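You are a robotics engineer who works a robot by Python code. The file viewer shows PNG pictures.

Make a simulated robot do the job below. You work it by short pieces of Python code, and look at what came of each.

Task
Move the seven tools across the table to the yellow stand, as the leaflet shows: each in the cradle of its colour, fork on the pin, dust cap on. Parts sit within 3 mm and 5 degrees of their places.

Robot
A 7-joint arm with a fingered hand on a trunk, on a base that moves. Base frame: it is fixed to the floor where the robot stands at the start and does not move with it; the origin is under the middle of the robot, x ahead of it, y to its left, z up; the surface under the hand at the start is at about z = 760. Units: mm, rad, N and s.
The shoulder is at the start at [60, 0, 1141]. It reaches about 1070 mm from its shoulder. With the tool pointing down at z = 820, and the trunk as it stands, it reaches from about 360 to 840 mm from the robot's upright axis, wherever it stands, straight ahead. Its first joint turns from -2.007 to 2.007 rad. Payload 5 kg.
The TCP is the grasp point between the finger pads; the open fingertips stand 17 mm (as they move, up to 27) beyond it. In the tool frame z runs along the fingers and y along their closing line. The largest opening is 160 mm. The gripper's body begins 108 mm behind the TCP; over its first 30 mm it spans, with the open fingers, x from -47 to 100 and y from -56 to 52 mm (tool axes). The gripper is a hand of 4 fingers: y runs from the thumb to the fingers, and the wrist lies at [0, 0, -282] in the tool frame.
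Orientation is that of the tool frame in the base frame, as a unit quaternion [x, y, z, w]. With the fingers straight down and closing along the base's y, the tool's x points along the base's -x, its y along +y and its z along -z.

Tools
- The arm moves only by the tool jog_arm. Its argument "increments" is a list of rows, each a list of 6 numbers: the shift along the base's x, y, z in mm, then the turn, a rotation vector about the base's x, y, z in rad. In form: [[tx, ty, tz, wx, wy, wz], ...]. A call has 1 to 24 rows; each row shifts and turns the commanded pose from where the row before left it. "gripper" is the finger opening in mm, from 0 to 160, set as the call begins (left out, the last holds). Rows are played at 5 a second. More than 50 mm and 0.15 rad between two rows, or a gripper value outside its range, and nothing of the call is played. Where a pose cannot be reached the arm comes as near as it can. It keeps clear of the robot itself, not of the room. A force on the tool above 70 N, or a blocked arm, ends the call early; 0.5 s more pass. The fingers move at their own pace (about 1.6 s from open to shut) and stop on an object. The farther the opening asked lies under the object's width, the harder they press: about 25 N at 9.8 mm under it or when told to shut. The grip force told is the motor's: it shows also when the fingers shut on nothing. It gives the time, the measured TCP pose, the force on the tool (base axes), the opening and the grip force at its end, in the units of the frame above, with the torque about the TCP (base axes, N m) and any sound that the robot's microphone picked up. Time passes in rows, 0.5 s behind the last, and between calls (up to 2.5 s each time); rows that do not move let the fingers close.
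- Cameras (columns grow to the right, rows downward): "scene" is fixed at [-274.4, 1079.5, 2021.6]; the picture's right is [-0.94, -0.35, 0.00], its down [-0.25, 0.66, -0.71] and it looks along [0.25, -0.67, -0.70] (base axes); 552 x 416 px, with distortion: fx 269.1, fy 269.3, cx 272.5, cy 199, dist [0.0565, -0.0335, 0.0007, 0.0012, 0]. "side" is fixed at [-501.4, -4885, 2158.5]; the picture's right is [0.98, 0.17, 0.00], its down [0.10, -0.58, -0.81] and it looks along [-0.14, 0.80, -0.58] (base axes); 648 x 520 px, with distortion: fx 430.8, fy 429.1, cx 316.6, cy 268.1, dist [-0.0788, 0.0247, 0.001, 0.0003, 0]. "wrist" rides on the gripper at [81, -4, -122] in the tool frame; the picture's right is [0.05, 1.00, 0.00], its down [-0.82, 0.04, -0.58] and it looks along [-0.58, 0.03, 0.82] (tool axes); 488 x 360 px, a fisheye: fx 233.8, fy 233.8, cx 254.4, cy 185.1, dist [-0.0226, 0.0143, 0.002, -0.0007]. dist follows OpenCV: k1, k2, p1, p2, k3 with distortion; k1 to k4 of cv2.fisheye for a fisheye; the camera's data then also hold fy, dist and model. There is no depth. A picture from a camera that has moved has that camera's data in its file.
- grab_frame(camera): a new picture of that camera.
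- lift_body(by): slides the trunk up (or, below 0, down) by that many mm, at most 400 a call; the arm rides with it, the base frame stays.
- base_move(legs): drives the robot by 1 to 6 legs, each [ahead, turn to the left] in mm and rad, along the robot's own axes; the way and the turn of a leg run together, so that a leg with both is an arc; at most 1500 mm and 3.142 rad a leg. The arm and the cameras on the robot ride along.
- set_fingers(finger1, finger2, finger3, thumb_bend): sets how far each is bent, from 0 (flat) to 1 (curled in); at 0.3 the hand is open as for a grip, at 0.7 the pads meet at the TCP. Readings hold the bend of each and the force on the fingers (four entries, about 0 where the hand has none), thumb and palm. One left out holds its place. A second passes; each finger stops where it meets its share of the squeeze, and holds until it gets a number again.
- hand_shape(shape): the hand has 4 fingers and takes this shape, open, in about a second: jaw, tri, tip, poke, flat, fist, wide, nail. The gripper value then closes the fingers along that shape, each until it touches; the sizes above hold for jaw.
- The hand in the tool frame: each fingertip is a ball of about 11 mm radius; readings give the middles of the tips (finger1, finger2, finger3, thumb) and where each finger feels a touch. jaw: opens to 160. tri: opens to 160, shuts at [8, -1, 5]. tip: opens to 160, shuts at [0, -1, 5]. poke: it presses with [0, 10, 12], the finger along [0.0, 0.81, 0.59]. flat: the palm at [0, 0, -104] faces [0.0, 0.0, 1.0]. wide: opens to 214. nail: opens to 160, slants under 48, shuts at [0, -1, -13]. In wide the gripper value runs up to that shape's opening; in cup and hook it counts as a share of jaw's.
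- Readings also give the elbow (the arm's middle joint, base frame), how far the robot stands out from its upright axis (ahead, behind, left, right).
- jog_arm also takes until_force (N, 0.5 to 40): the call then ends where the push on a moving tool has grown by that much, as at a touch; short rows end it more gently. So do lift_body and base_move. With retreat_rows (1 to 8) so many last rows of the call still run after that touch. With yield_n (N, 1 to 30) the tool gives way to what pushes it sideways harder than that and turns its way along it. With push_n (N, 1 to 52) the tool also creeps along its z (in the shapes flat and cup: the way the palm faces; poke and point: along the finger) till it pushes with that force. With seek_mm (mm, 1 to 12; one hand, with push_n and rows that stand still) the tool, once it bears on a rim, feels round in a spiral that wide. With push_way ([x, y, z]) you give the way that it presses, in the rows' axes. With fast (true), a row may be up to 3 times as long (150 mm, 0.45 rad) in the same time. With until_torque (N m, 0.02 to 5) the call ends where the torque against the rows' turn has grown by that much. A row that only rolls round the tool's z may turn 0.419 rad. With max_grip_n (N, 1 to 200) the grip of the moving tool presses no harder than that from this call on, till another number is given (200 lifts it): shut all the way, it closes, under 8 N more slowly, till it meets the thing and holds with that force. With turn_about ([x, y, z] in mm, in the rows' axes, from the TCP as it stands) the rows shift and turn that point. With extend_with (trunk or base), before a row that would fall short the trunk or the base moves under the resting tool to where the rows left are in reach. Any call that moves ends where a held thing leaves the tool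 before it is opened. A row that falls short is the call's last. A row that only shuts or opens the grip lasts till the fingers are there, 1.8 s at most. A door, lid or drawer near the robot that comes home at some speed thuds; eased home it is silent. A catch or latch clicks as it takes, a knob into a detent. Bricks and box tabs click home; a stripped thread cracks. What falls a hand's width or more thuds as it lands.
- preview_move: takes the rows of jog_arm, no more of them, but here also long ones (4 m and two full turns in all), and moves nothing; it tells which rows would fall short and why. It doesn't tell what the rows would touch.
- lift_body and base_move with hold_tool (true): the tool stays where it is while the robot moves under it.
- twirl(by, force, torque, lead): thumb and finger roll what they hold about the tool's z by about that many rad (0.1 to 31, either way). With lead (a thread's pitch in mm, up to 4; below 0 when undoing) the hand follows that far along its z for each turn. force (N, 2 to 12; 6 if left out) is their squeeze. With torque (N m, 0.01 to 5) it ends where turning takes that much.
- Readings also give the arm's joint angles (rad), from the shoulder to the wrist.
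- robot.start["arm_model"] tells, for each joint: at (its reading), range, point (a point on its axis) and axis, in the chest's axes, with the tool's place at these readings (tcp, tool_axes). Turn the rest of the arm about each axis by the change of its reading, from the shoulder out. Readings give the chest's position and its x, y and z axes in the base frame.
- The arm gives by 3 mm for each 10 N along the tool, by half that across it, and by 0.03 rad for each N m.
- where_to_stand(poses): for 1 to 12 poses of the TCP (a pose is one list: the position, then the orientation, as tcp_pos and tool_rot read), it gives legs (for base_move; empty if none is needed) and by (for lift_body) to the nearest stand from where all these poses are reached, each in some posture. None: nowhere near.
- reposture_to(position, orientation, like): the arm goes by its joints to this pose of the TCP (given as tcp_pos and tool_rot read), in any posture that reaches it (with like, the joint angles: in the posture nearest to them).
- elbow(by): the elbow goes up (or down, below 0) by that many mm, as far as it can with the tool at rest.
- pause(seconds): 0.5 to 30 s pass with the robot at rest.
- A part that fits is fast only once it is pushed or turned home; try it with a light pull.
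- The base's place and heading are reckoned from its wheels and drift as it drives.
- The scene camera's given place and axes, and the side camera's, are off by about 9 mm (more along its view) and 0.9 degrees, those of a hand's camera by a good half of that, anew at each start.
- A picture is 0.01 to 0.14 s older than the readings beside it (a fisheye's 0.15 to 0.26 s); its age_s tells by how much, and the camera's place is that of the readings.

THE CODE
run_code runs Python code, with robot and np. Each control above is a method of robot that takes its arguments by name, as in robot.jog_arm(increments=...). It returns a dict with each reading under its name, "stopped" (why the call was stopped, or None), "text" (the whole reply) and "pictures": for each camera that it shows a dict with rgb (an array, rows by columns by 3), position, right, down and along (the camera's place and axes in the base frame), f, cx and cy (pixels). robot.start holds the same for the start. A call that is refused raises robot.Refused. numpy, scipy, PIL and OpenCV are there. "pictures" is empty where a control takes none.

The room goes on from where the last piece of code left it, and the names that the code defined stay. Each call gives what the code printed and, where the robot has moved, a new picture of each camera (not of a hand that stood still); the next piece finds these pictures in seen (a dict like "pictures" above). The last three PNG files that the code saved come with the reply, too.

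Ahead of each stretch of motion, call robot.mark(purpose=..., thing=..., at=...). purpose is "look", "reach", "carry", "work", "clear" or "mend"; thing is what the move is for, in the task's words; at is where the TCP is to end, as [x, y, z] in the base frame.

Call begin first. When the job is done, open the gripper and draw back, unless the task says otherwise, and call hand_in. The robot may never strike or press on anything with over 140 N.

Request:
begin()

```text
The code runs in /workdir/runs/start0.
t: 0.0
tcp_pos: [450.0, 307.3, 1163.2]
tool_rot: [0.0, 1.0, -0.001, 0.0]
force: [-0.1, 0.6, -0.3]
ft_torque: [0.01, 0.01, -0.02]
finger_gap: 160.3
grip_force: 0.1
shape: jaw
bend: [0.3, 0.3, 0.3, 0.3]
finger forces: [0.0, 0.0, 0.0, 0.0, 0.0, 0.0]
fingertips: [[30.4, 90.4, 6.9], [0.5, 90.4, 6.7], [-29.9, 90.2, 7.3], [0.5, -91.9, 4.7]]
joint angles: [-0.237, 0.199, 0.494, 1.67, -0.55, 1.543, -1.276]
elbow: [161.4, 47.3, 1514.7]
trunk travel left (down, up): [-750.0, 240.0]
robot x, y, heading: [2.6, -2.0, 0.002]
stands out: [507.0, 302.0, 409.0, 345.0]
chest position: [0.1, 0.5, 1141.1]
chest axes: [[1.0, 0.0, 0.0], [0.0, 1.0, -0.0001], [0.0, 0.0001, 1.0]]
at 0 s; pictures: scene, wrist, side
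```

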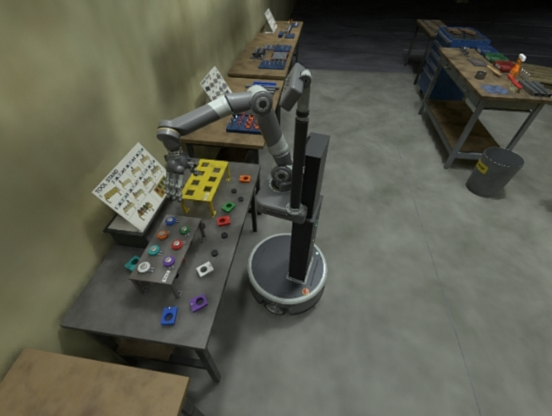

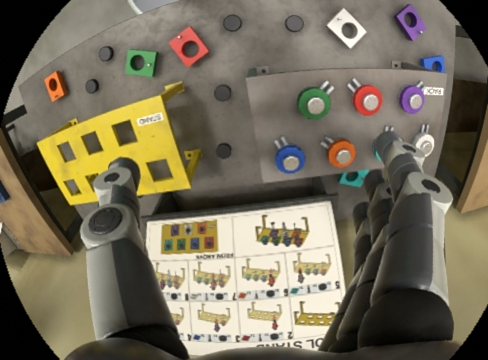

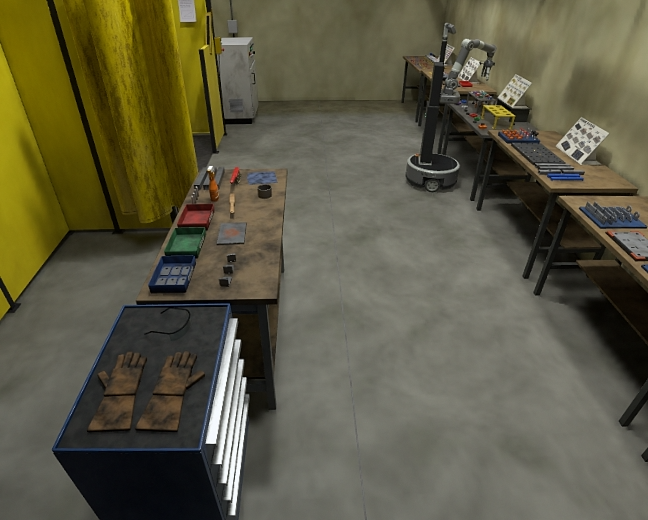

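```python
from PIL import Image
import cv2, json
print(robot.start.keys())
for k,v in robot.start.items():
    if k not in('pictures','text'): print(k, v)
for n,p in robot.start['pictures'].items():
    print(n,{k:v for k,v in p.items() if k!='rgb'})
P=robot.start['pictures']
def up(img,box=None,s=3,name='a.png',rot=False):
    im=Image.fromarray(img)
    if box: im=im.crop(box)
    im=im.resize((int(im.width*s),int(im.height*s)),Image.LANCZOS)
    if rot: im=im.rotate(180)
    im.save(name)
up(P['wrist']['rgb'],None,3,'w.png',True)
up(P['scene']['rgb'],(50,120,290,350),6,'s.png')
up(P['wrist']['rgb'],(130,190,360,360),6,'l.png',True)
```

```text
dict_keys(['stopped', 'text', 't', 'tcp_pos', 'tool_rot', 'force', 'ft_torque', 'finger_gap', 'grip_force', 'shape', 'bend', 'finger forces', 'fingertips', 'joint angles', 'elbow', 'trunk travel left (down, up)', 'robot x, y, heading', 'stands out', 'chest position', 'chest axes', 'pictures', 'arm_model'])
stopped None
t 0.0
tcp_pos [450.0, 307.3, 1163.2]
tool_rot [0.0, 1.0, -0.001, 0.0]
force [-0.1, 0.6, -0.3]
ft_torque [0.01, 0.01, -0.02]
finger_gap 160.3
grip_force 0.1
shape jaw
bend [0.3, 0.3, 0.3, 0.3]
finger forces [0.0, 0.0, 0.0, 0.0, 0.0, 0.0]
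fingertips [[30.4, 90.4, 6.9], [0.5, 90.4, 6.7], [-29.9, 90.2, 7.3], [0.5, -91.9, 4.7]]
joint angles [-0.237, 0.199, 0.494, 1.67, -0.55, 1.543, -1.276]
elbow [161.4, 47.3, 1514.7]
trunk travel left (down, up) [-750.0, 240.0]
robot x, y, heading [2.6, -2.0, 0.002]
stands out [507.0, 302.0, 409.0, 345.0]
chest position [0.1, 0.5, 1141.1]
chest axes [[1.0, 0.0, 0.0], [0.0, 1.0, -0.0001], [0.0, 0.0001, 1.0]]
arm_model {'at': [-0.23736, 0.19862, 0.4934, 1.67028, -0.54943, 1.54322, -1.27496], 'range': [[-1.95477, 1.95477], [-0.31416, 2.70526], [-2.56563, 2.56563], [0.03491, 2.56563], [-2.86234, 2.86234], [-2.86234, 2.86234], [-3.00197, 3.00197]], 'point': [[60.0, -0.1, -99.9], [60.0, -0.2, 0.1], [82.2, 5.2, 113.9], [162.9, 44.0, 372.5], [262.0, 130.8, 376.4], [450.5, 306.1, 304.2], [450.6, 306.2, 234.2]], 'axis': [[0.0, 0.0001, -1.0], [-0.2351, 0.972, 0.0001], [0.1917, 0.0462, 0.9804], [-0.6584, 0.7468, 0.0935], [0.7052, 0.6555, -0.2701], [-0.2525, 0.8288, -0.4993], [0.0001, 0.0011, -1.0]], 'slides': [False, False, False, False, False, False, False], 'tcp': [450.6, 306.4, 22.5], 'tool_axes': [[-1.0, -0.0001, -0.0001], [-0.0001, 1.0, 0.0011], [0.0001, 0.0011, -1.0]]}
scene {'position': array([-274.4, 1079.5, 2021.6]), 'right': array([-0.9368, -0.35  ,  0.    ]), 'down': array([-0.246 ,  0.6585, -0.7112]), 'along': array([ 0.2489, -0.6662, -0.703 ]), 'f': 269.1, 'cx': 272.5, 'cy': 199.0, 'fy': 269.3, 'dist': array([ 0.0565, -0.0335,  0.0007,  0.0012,  0.    ]), 'model': 'radial', 'age_s': 0.075}
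wrist {'position': array([ 369.5,  303. , 1285.7]), 'right': array([-5.050e-02,  9.988e-01,  2.000e-04]), 'down': array([0.8154, 0.0412, 0.5774]), 'along': array([ 0.5767,  0.0293, -0.8164]), 'f': 233.8, 'cx': 254.4, 'cy': 185.1, 'fy': 233.8, 'dist': array([-0.0226,  0.0143,  0.002 , -0.0007]), 'model': 'fisheye', 'age_s': 0.188}
side {'position': array([ -501.4, -4885. ,  2158.5]), 'right': array([0.9849, 0.1733, 0.    ]), 'down': array([ 0.1014, -0.576 , -0.8111]), 'along': array([-0.1406,  0.7989, -0.5848]), 'f': 430.8, 'cx': 316.6, 'cy': 268.1, 'fy': 429.1, 'dist': array([-0.0788,  0.0247,  0.001 ,  0.0003,  0.    ]), 'model': 'radial', 'age_s': 0.054}
at 0 s; pictures: w.png, s.png, l.png
```

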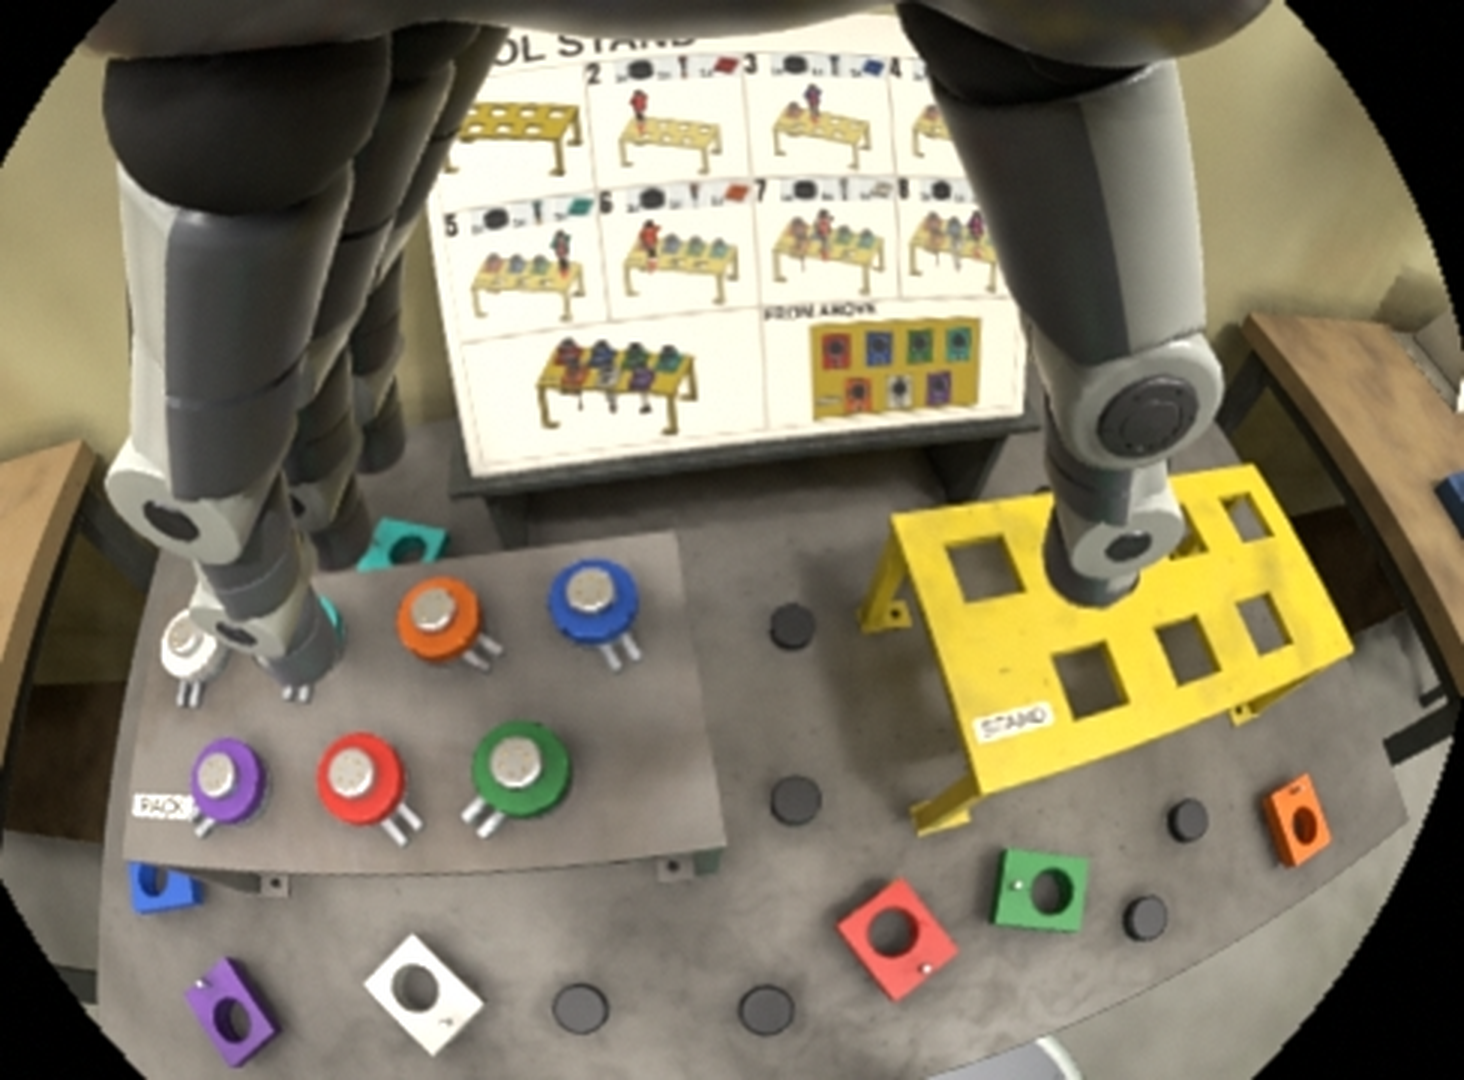

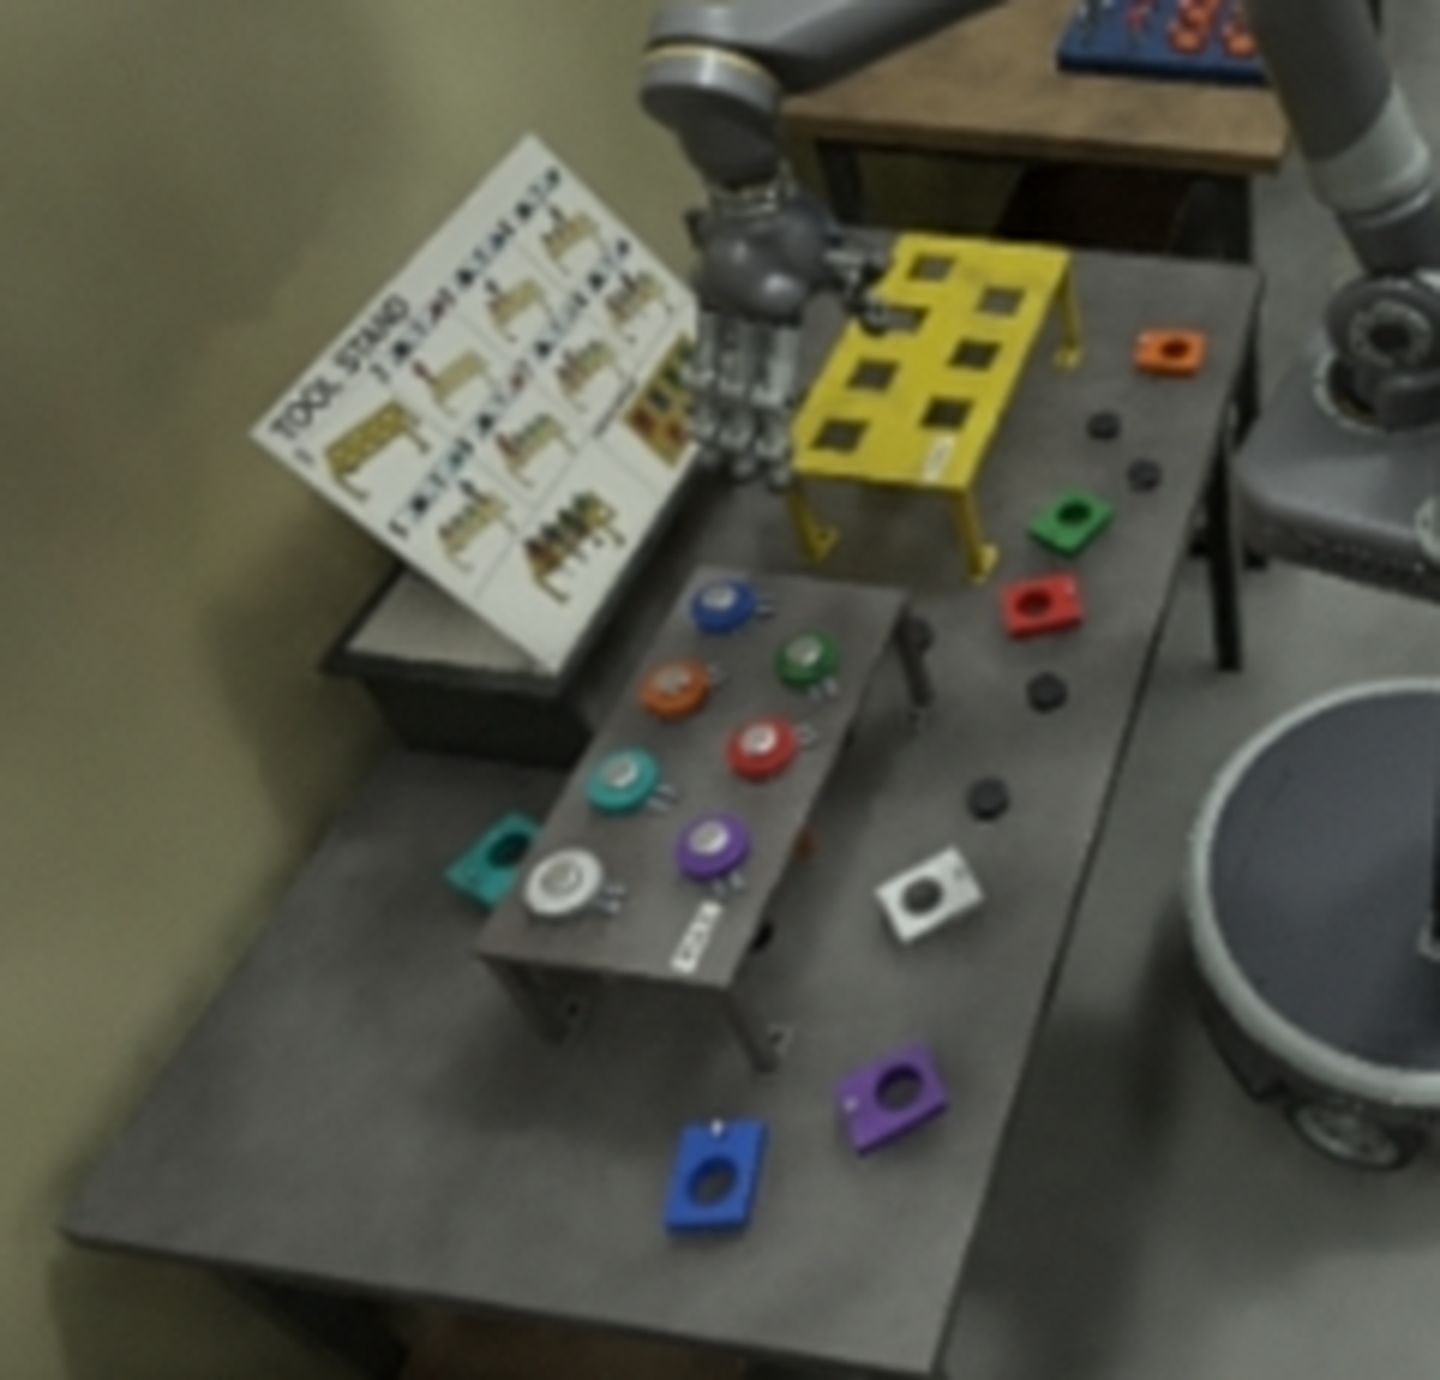

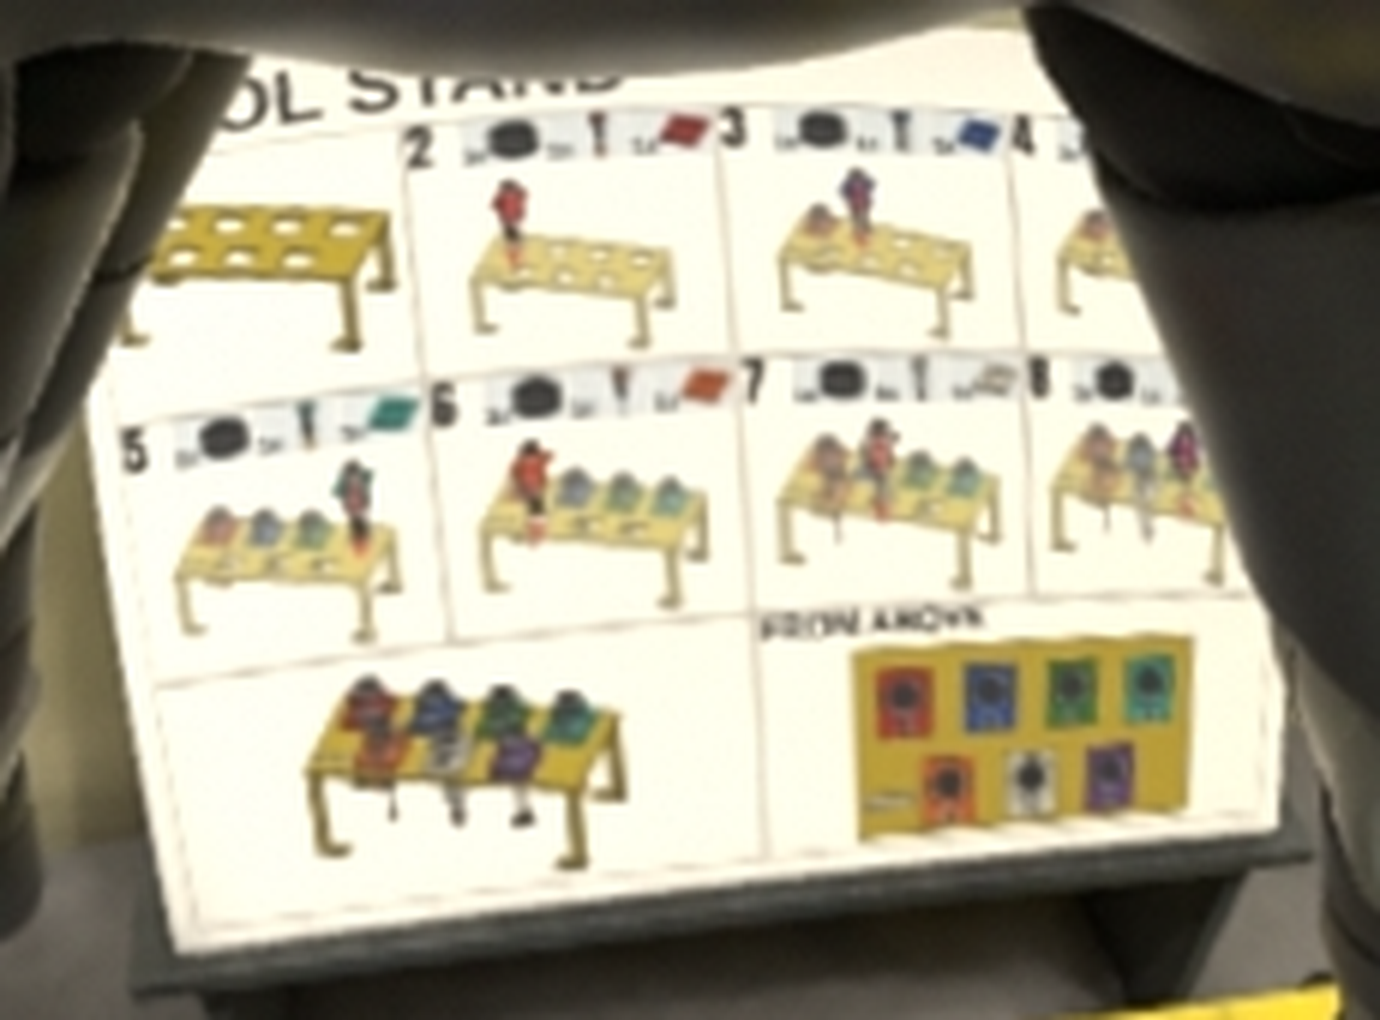

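```python
from scipy.spatial.transform import Rotation as Rot
from scipy.optimize import least_squares
from PIL import ImageDraw
np.set_printoptions(precision=2,suppress=True,linewidth=160)
def KK(p): return np.array([[p['f'],0,p['cx']],[0,p['fy'],p['cy']],[0,0,1.]])
def RR(p):
    M=np.array([p['right'],p['down'],p['along']],float)
    u,s,vt=np.linalg.svd(M); return u@vt
def proj(p,X):
    X=np.asarray(X,float); sh=X.shape[:-1]
    c=(X.reshape(-1,3)-p['position'])@RR(p).T
    d=p['dist']
    if p['model']=='fisheye':
        r=np.hypot(c[:,0],c[:,1])+1e-12; th=np.arctan2(r,c[:,2]); t2=th*th
        td=th*(1+d[0]*t2+d[1]*t2**2+d[2]*t2**3+d[3]*t2**4)
        x=c[:,0]/r*td; y=c[:,1]/r*td
    else:
        a=c[:,0]/c[:,2]; b=c[:,1]/c[:,2]; r2=a*a+b*b
        k=1+d[0]*r2+d[1]*r2**2+d[4]*r2**3
        x=a*k+2*d[2]*a*b+d[3]*(r2+2*a*a); y=b*k+d[2]*(r2+2*b*b)+2*d[3]*a*b
    return np.stack([p['f']*x+p['cx'],p['fy']*y+p['cy']],-1).reshape(sh+(2,))
def ray(p,uv):
    uv=np.asarray(uv,float).reshape(-1,2); d=p['dist']
    if p['model']=='fisheye':
        x=(uv[:,0]-p['cx'])/p['f']; y=(uv[:,1]-p['cy'])/p['fy']; td=np.hypot(x,y)+1e-12; th=td.copy()
        for i in range(20):
            t2=th*th; th=td/(1+d[0]*t2+d[1]*t2**2+d[2]*t2**3+d[3]*t2**4)
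        c=np.stack([x/td*np.sin(th),y/td*np.sin(th),np.cos(th)],-1)
    else:
        n=cv2.undistortPoints(uv.reshape(-1,1,2),KK(p),np.array(d)).reshape(-1,2)
        c=np.c_[n,np.ones(len(n))]; c/=np.linalg.norm(c,axis=1)[:,None]
    return c@RR(p)
def onz(p,uv,z):
    r=ray(p,uv); t=(z-p['position'][2])/r[:,2]
    return np.squeeze(p['position']+r*t[:,None])
def tri(obs):
    A=np.zeros((3,3));b=np.zeros(3)
    for p,uv in obs:
        r=ray(p,uv)[0]; M=np.eye(3)-np.outer(r,r); w=1
        A+=M;b+=M@p['position']
    X=np.linalg.solve(A,b)
    return X,[np.round(proj(p,X)-np.array(uv),1) for p,uv in obs]
def ortho(p,z,x0,x1,y0,y1,s=2,name=None,grid=50):
    # picture up = +x, left = +y
    xs=np.arange(x1,x0,-1/s); ys=np.arange(y1,y0,-1/s)
    Y,X=np.meshgrid(ys,xs)
    uv=proj(p,np.stack([X,Y,np.full_like(X,z)],-1)).astype(np.float32)
    im=cv2.remap(p['rgb'],uv[...,0],uv[...,1],cv2.INTER_CUBIC)
    if name:
        I=Image.fromarray(im); D=ImageDraw.Draw(I)
        if grid:
            for x in np.arange(np.ceil(x0/grid)*grid,x1,grid):
                for y in np.arange(np.ceil(y0/grid)*grid,y1,grid):
                    u=(y1-y)*s;v=(x1-x)*s; D.line([u-3,v,u+3,v],fill=(0,255,255));D.line([u,v-3,u,v+3],fill=(0,255,255))
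                D.text((2,(x1-x)*s),str(int(x)),fill=(255,255,0))
            for y in np.arange(np.ceil(y0/grid)*grid,y1,grid): D.text(((y1-y)*s,2),str(int(y)),fill=(255,255,0))
        I.save(name)
    return im
W0=P['wrist'];S0=P['scene']
def w_(u,v): return (488-u/3-0.5,360-v/3-0.5)
def s_(u,v): return (50+u/6-0.5,120+v/6-0.5)
pts={'st_fl':((981,792),(967,485)),'st_bl':((891,517),(790,470)),'st_fr':((1353,651),(1068,248)),'st_br':((1254,465),(900,237)),
'rk_fr':((725,846),(908,592)),'rk_br':((676,533),(703,568)),'rk_fl':((125,860),(722,983)),
'red':((893,932),(1034,601)),'green':((1051,891),(1073,513)),'white':((415,988),(922,896)),'purple':((232,1018),(898,1089)),'orange':((1303,824),(1175,348)),
'c1':((580,1008),(987,796)),'c2':((767,1010),(1046,690)),'tred':((350,772),(759,738)),'tblue':((589,589),(719,598)),'tgreen':((515,761),(804,652))}
for k,(a,b) in pts.items(): print(k,*tri([(W0,w_(*a)),(S0,s_(*b))]))
ortho(W0,770,200,850,-400,850,1.2,'o.png')
```

```text
st_fl [464.29 142.55 889.62] [array([1.6, 1.3]), array([ 0.6, -0.3])]
st_bl [660.   177.69 879.05] [array([-0.3, -3.5]), array([-1.1, -0.7])]
st_fr [ 520.45 -186.17  936.39] [array([ 0.6, -0.7]), array([-0.1, -0.3])]
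st_br [ 589.58    2.22 1058.19] [array([0.3, 1.8]), array([0.5, 0.2])]
rk_fr [433.47 295.37 903.66] [array([1.8, 2.6]), array([ 1. , -0.1])]
rk_br [636.75 332.38 895.38] [array([0. , 0.2]), array([0.1, 0. ])]
rk_fl [353.17 680.27 910.11] [array([0.9, 2.9]), array([1.4, 0.1])]
red [387.56 173.01 780.57] [array([2.2, 1.7]), array([ 0.9, -0.5])]
green [405.95  51.03 786.33] [array([2.6, 1. ]), array([ 0.8, -0.7])]
white [318.36 505.62 777.72] [array([1.1, 2. ]), array([ 1. , -0.1])]
purple [247.68 660.17 776.79] [array([0.7, 1.6]), array([ 0.9, -0.1])]
orange [ 415.25 -221.5   798.02] [array([ 1.6, -0.6]), array([ 0.1, -0.7])]
c1 [323.85 387.59 762.95] [array([1.5, 2. ]), array([ 1. , -0.3])]
c2 [331.3  258.17 762.49] [array([2. , 1.9]), array([ 1. , -0.4])]
tred [443.36 499.79 936.41] [array([0.6, 2. ]), array([0.7, 0.1])]
tblue [573.38 379.32 927.87] [array([0.2, 1. ]), array([0.3, 0.1])]
tgreen [464.76 406.81 930.62] [array([0.7, 1.9]), array([0.7, 0.1])]
at 0 s; pictures: o.png
```

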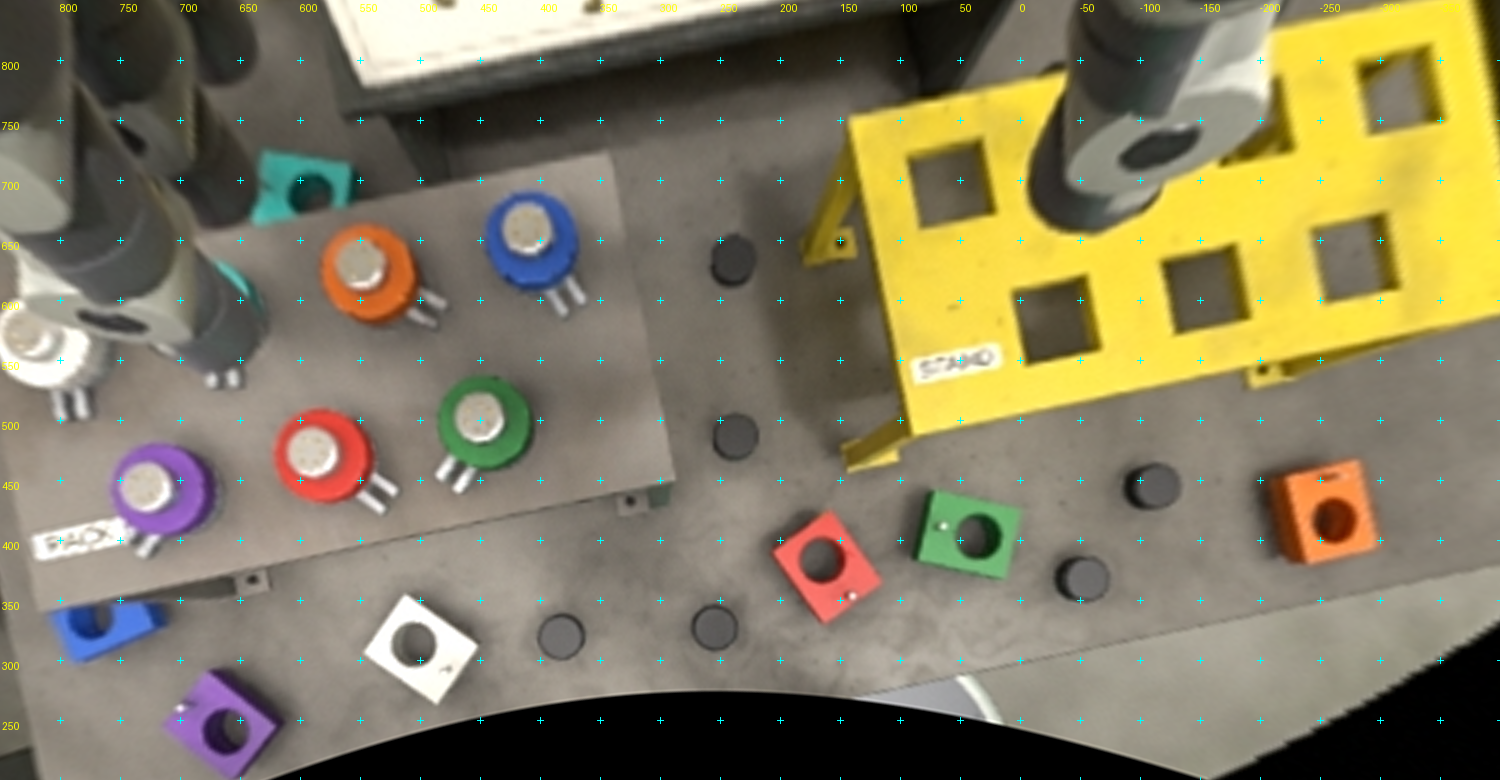

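```python
def grab(cam='wrist',n=4):
    ps=[robot.grab_frame(camera=cam) for i in range(n)]
    q=[x['pictures'][cam] for x in ps]
    p=dict(q[-1]); p['rgb']=np.clip(np.mean([x['rgb'].astype(float) for x in q],0)+0.5,0,255).astype(np.uint8)
    p['noise']=float(np.std(q[0]['rgb'].astype(float)-q[-1]['rgb'])) 
    p['rd']={k:v for k,v in ps[-1].items() if k!='pictures'}
    return p
W0=grab('wrist',8); S0=grab('scene',12); D0=grab('side',12)
print(W0['noise'],S0['noise'],D0['noise']); print(W0['rd'])
up(S0['rgb'],(110,200,240,335),10,'s.png')
up(D0['rgb'],(440,70,540,150),12,'d.png')
up(W0['rgb'],(140,200,345,355),7,'l.png',True)
```

```text
1.2252118857773122 1.083746498228709 1.0738875442555886
{'stopped': None, 'text': 'taken', 'taken': ''}
at 0 s; pictures: s.png, d.png, l.png
```

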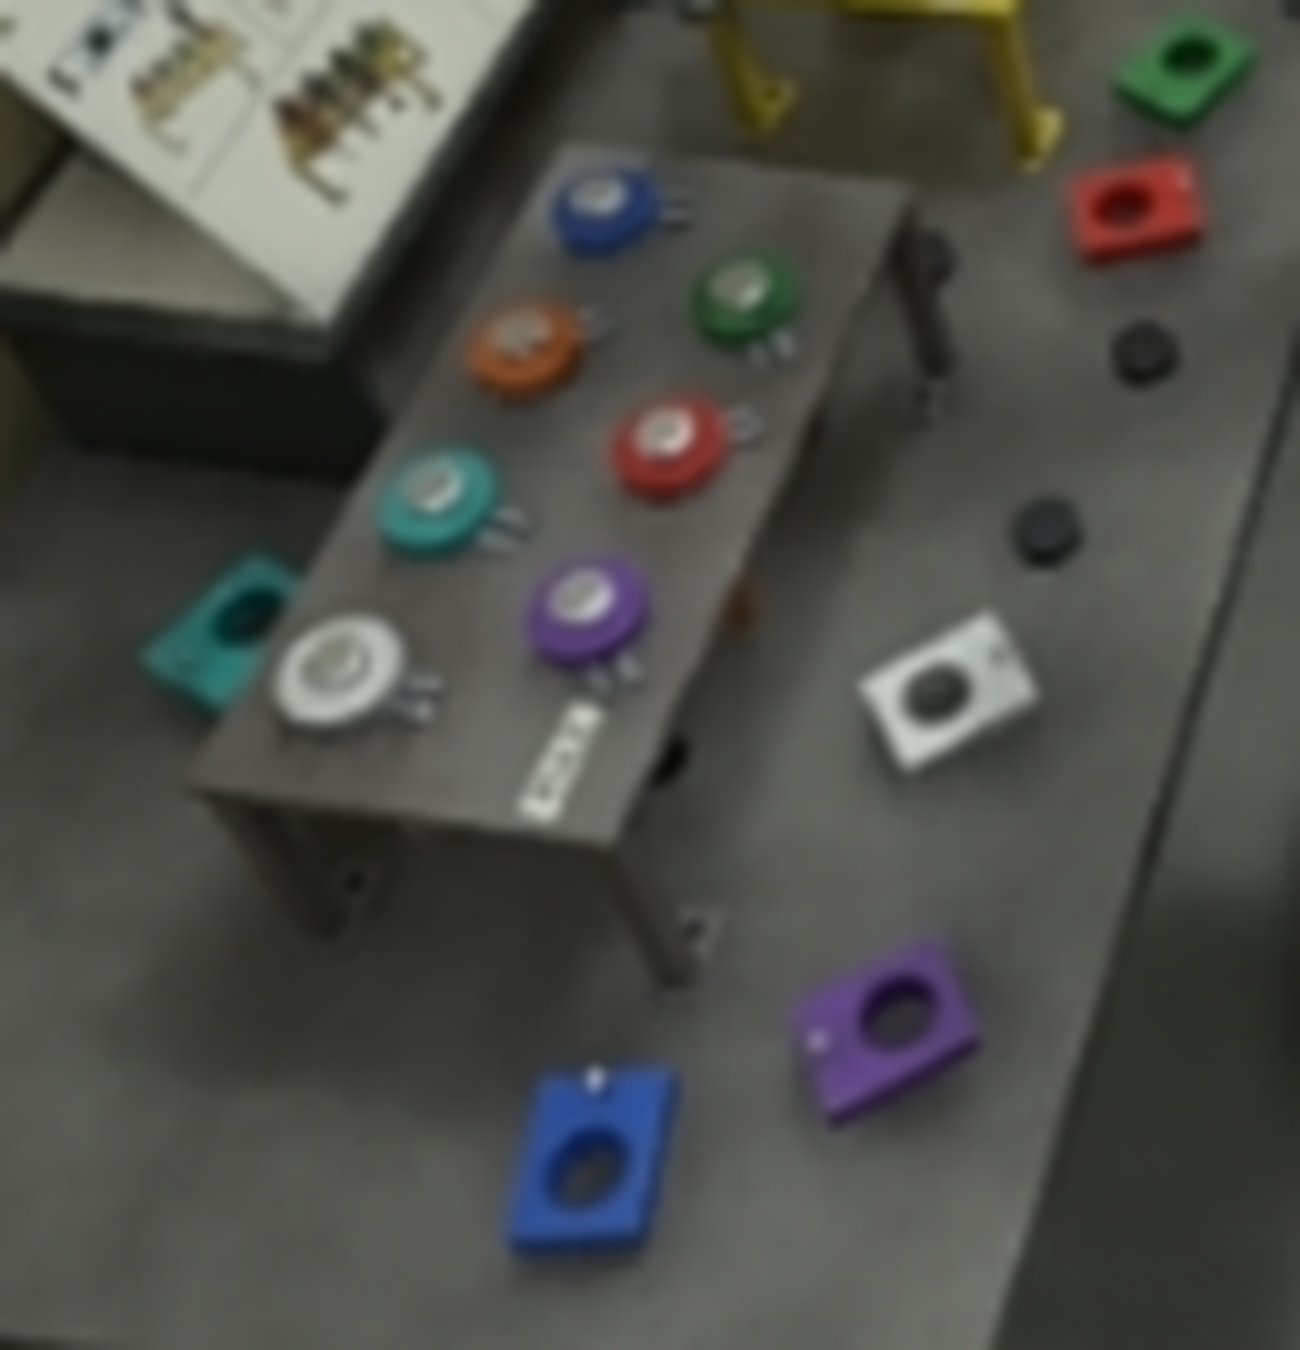

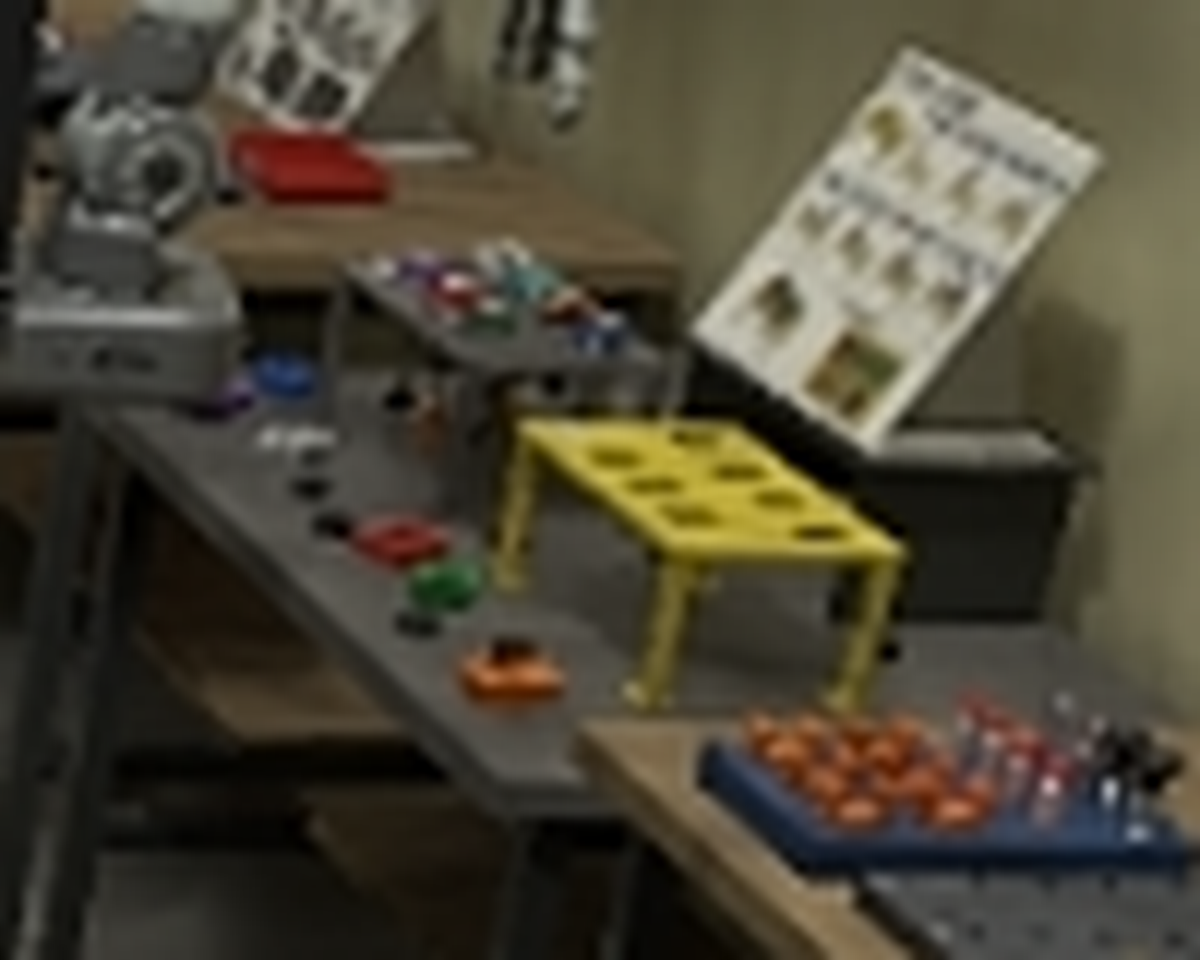

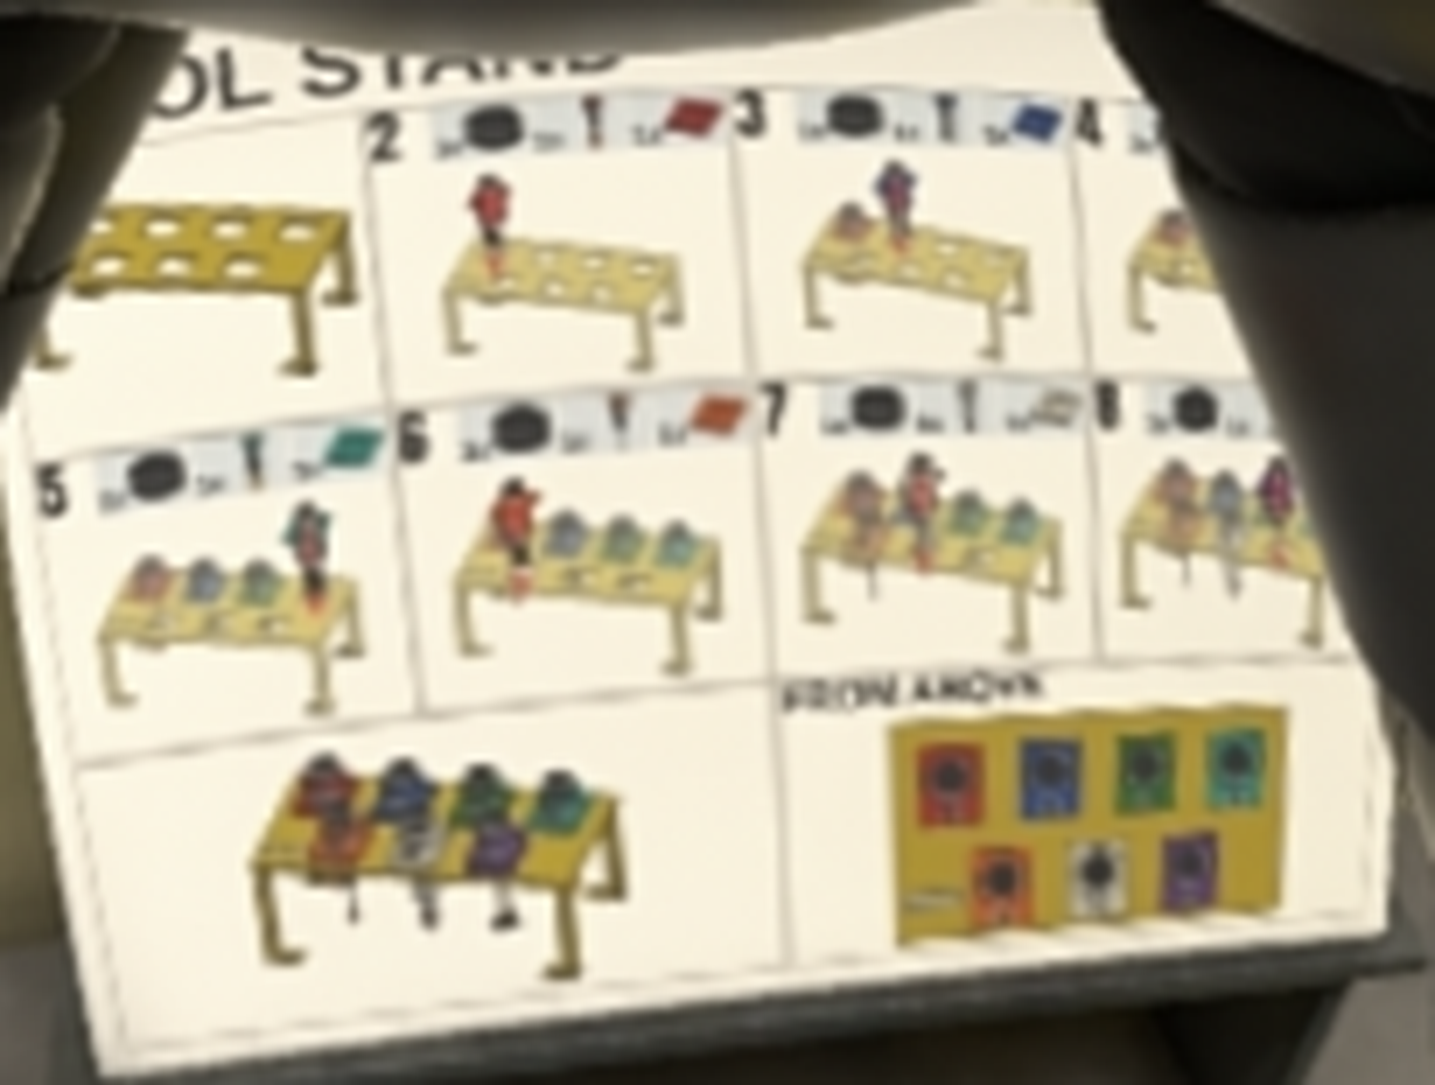

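```python
up(S0['rgb'],(180,50,350,330),5,'s.png')
up(D0['rgb'],(395,15,545,200),7,'d.png')
a=ortho(S0,760,-400,1100,-600,1100,0.8,'o.png',100)
```

```text
at 0 s; pictures: s.png, d.png, o.png
```

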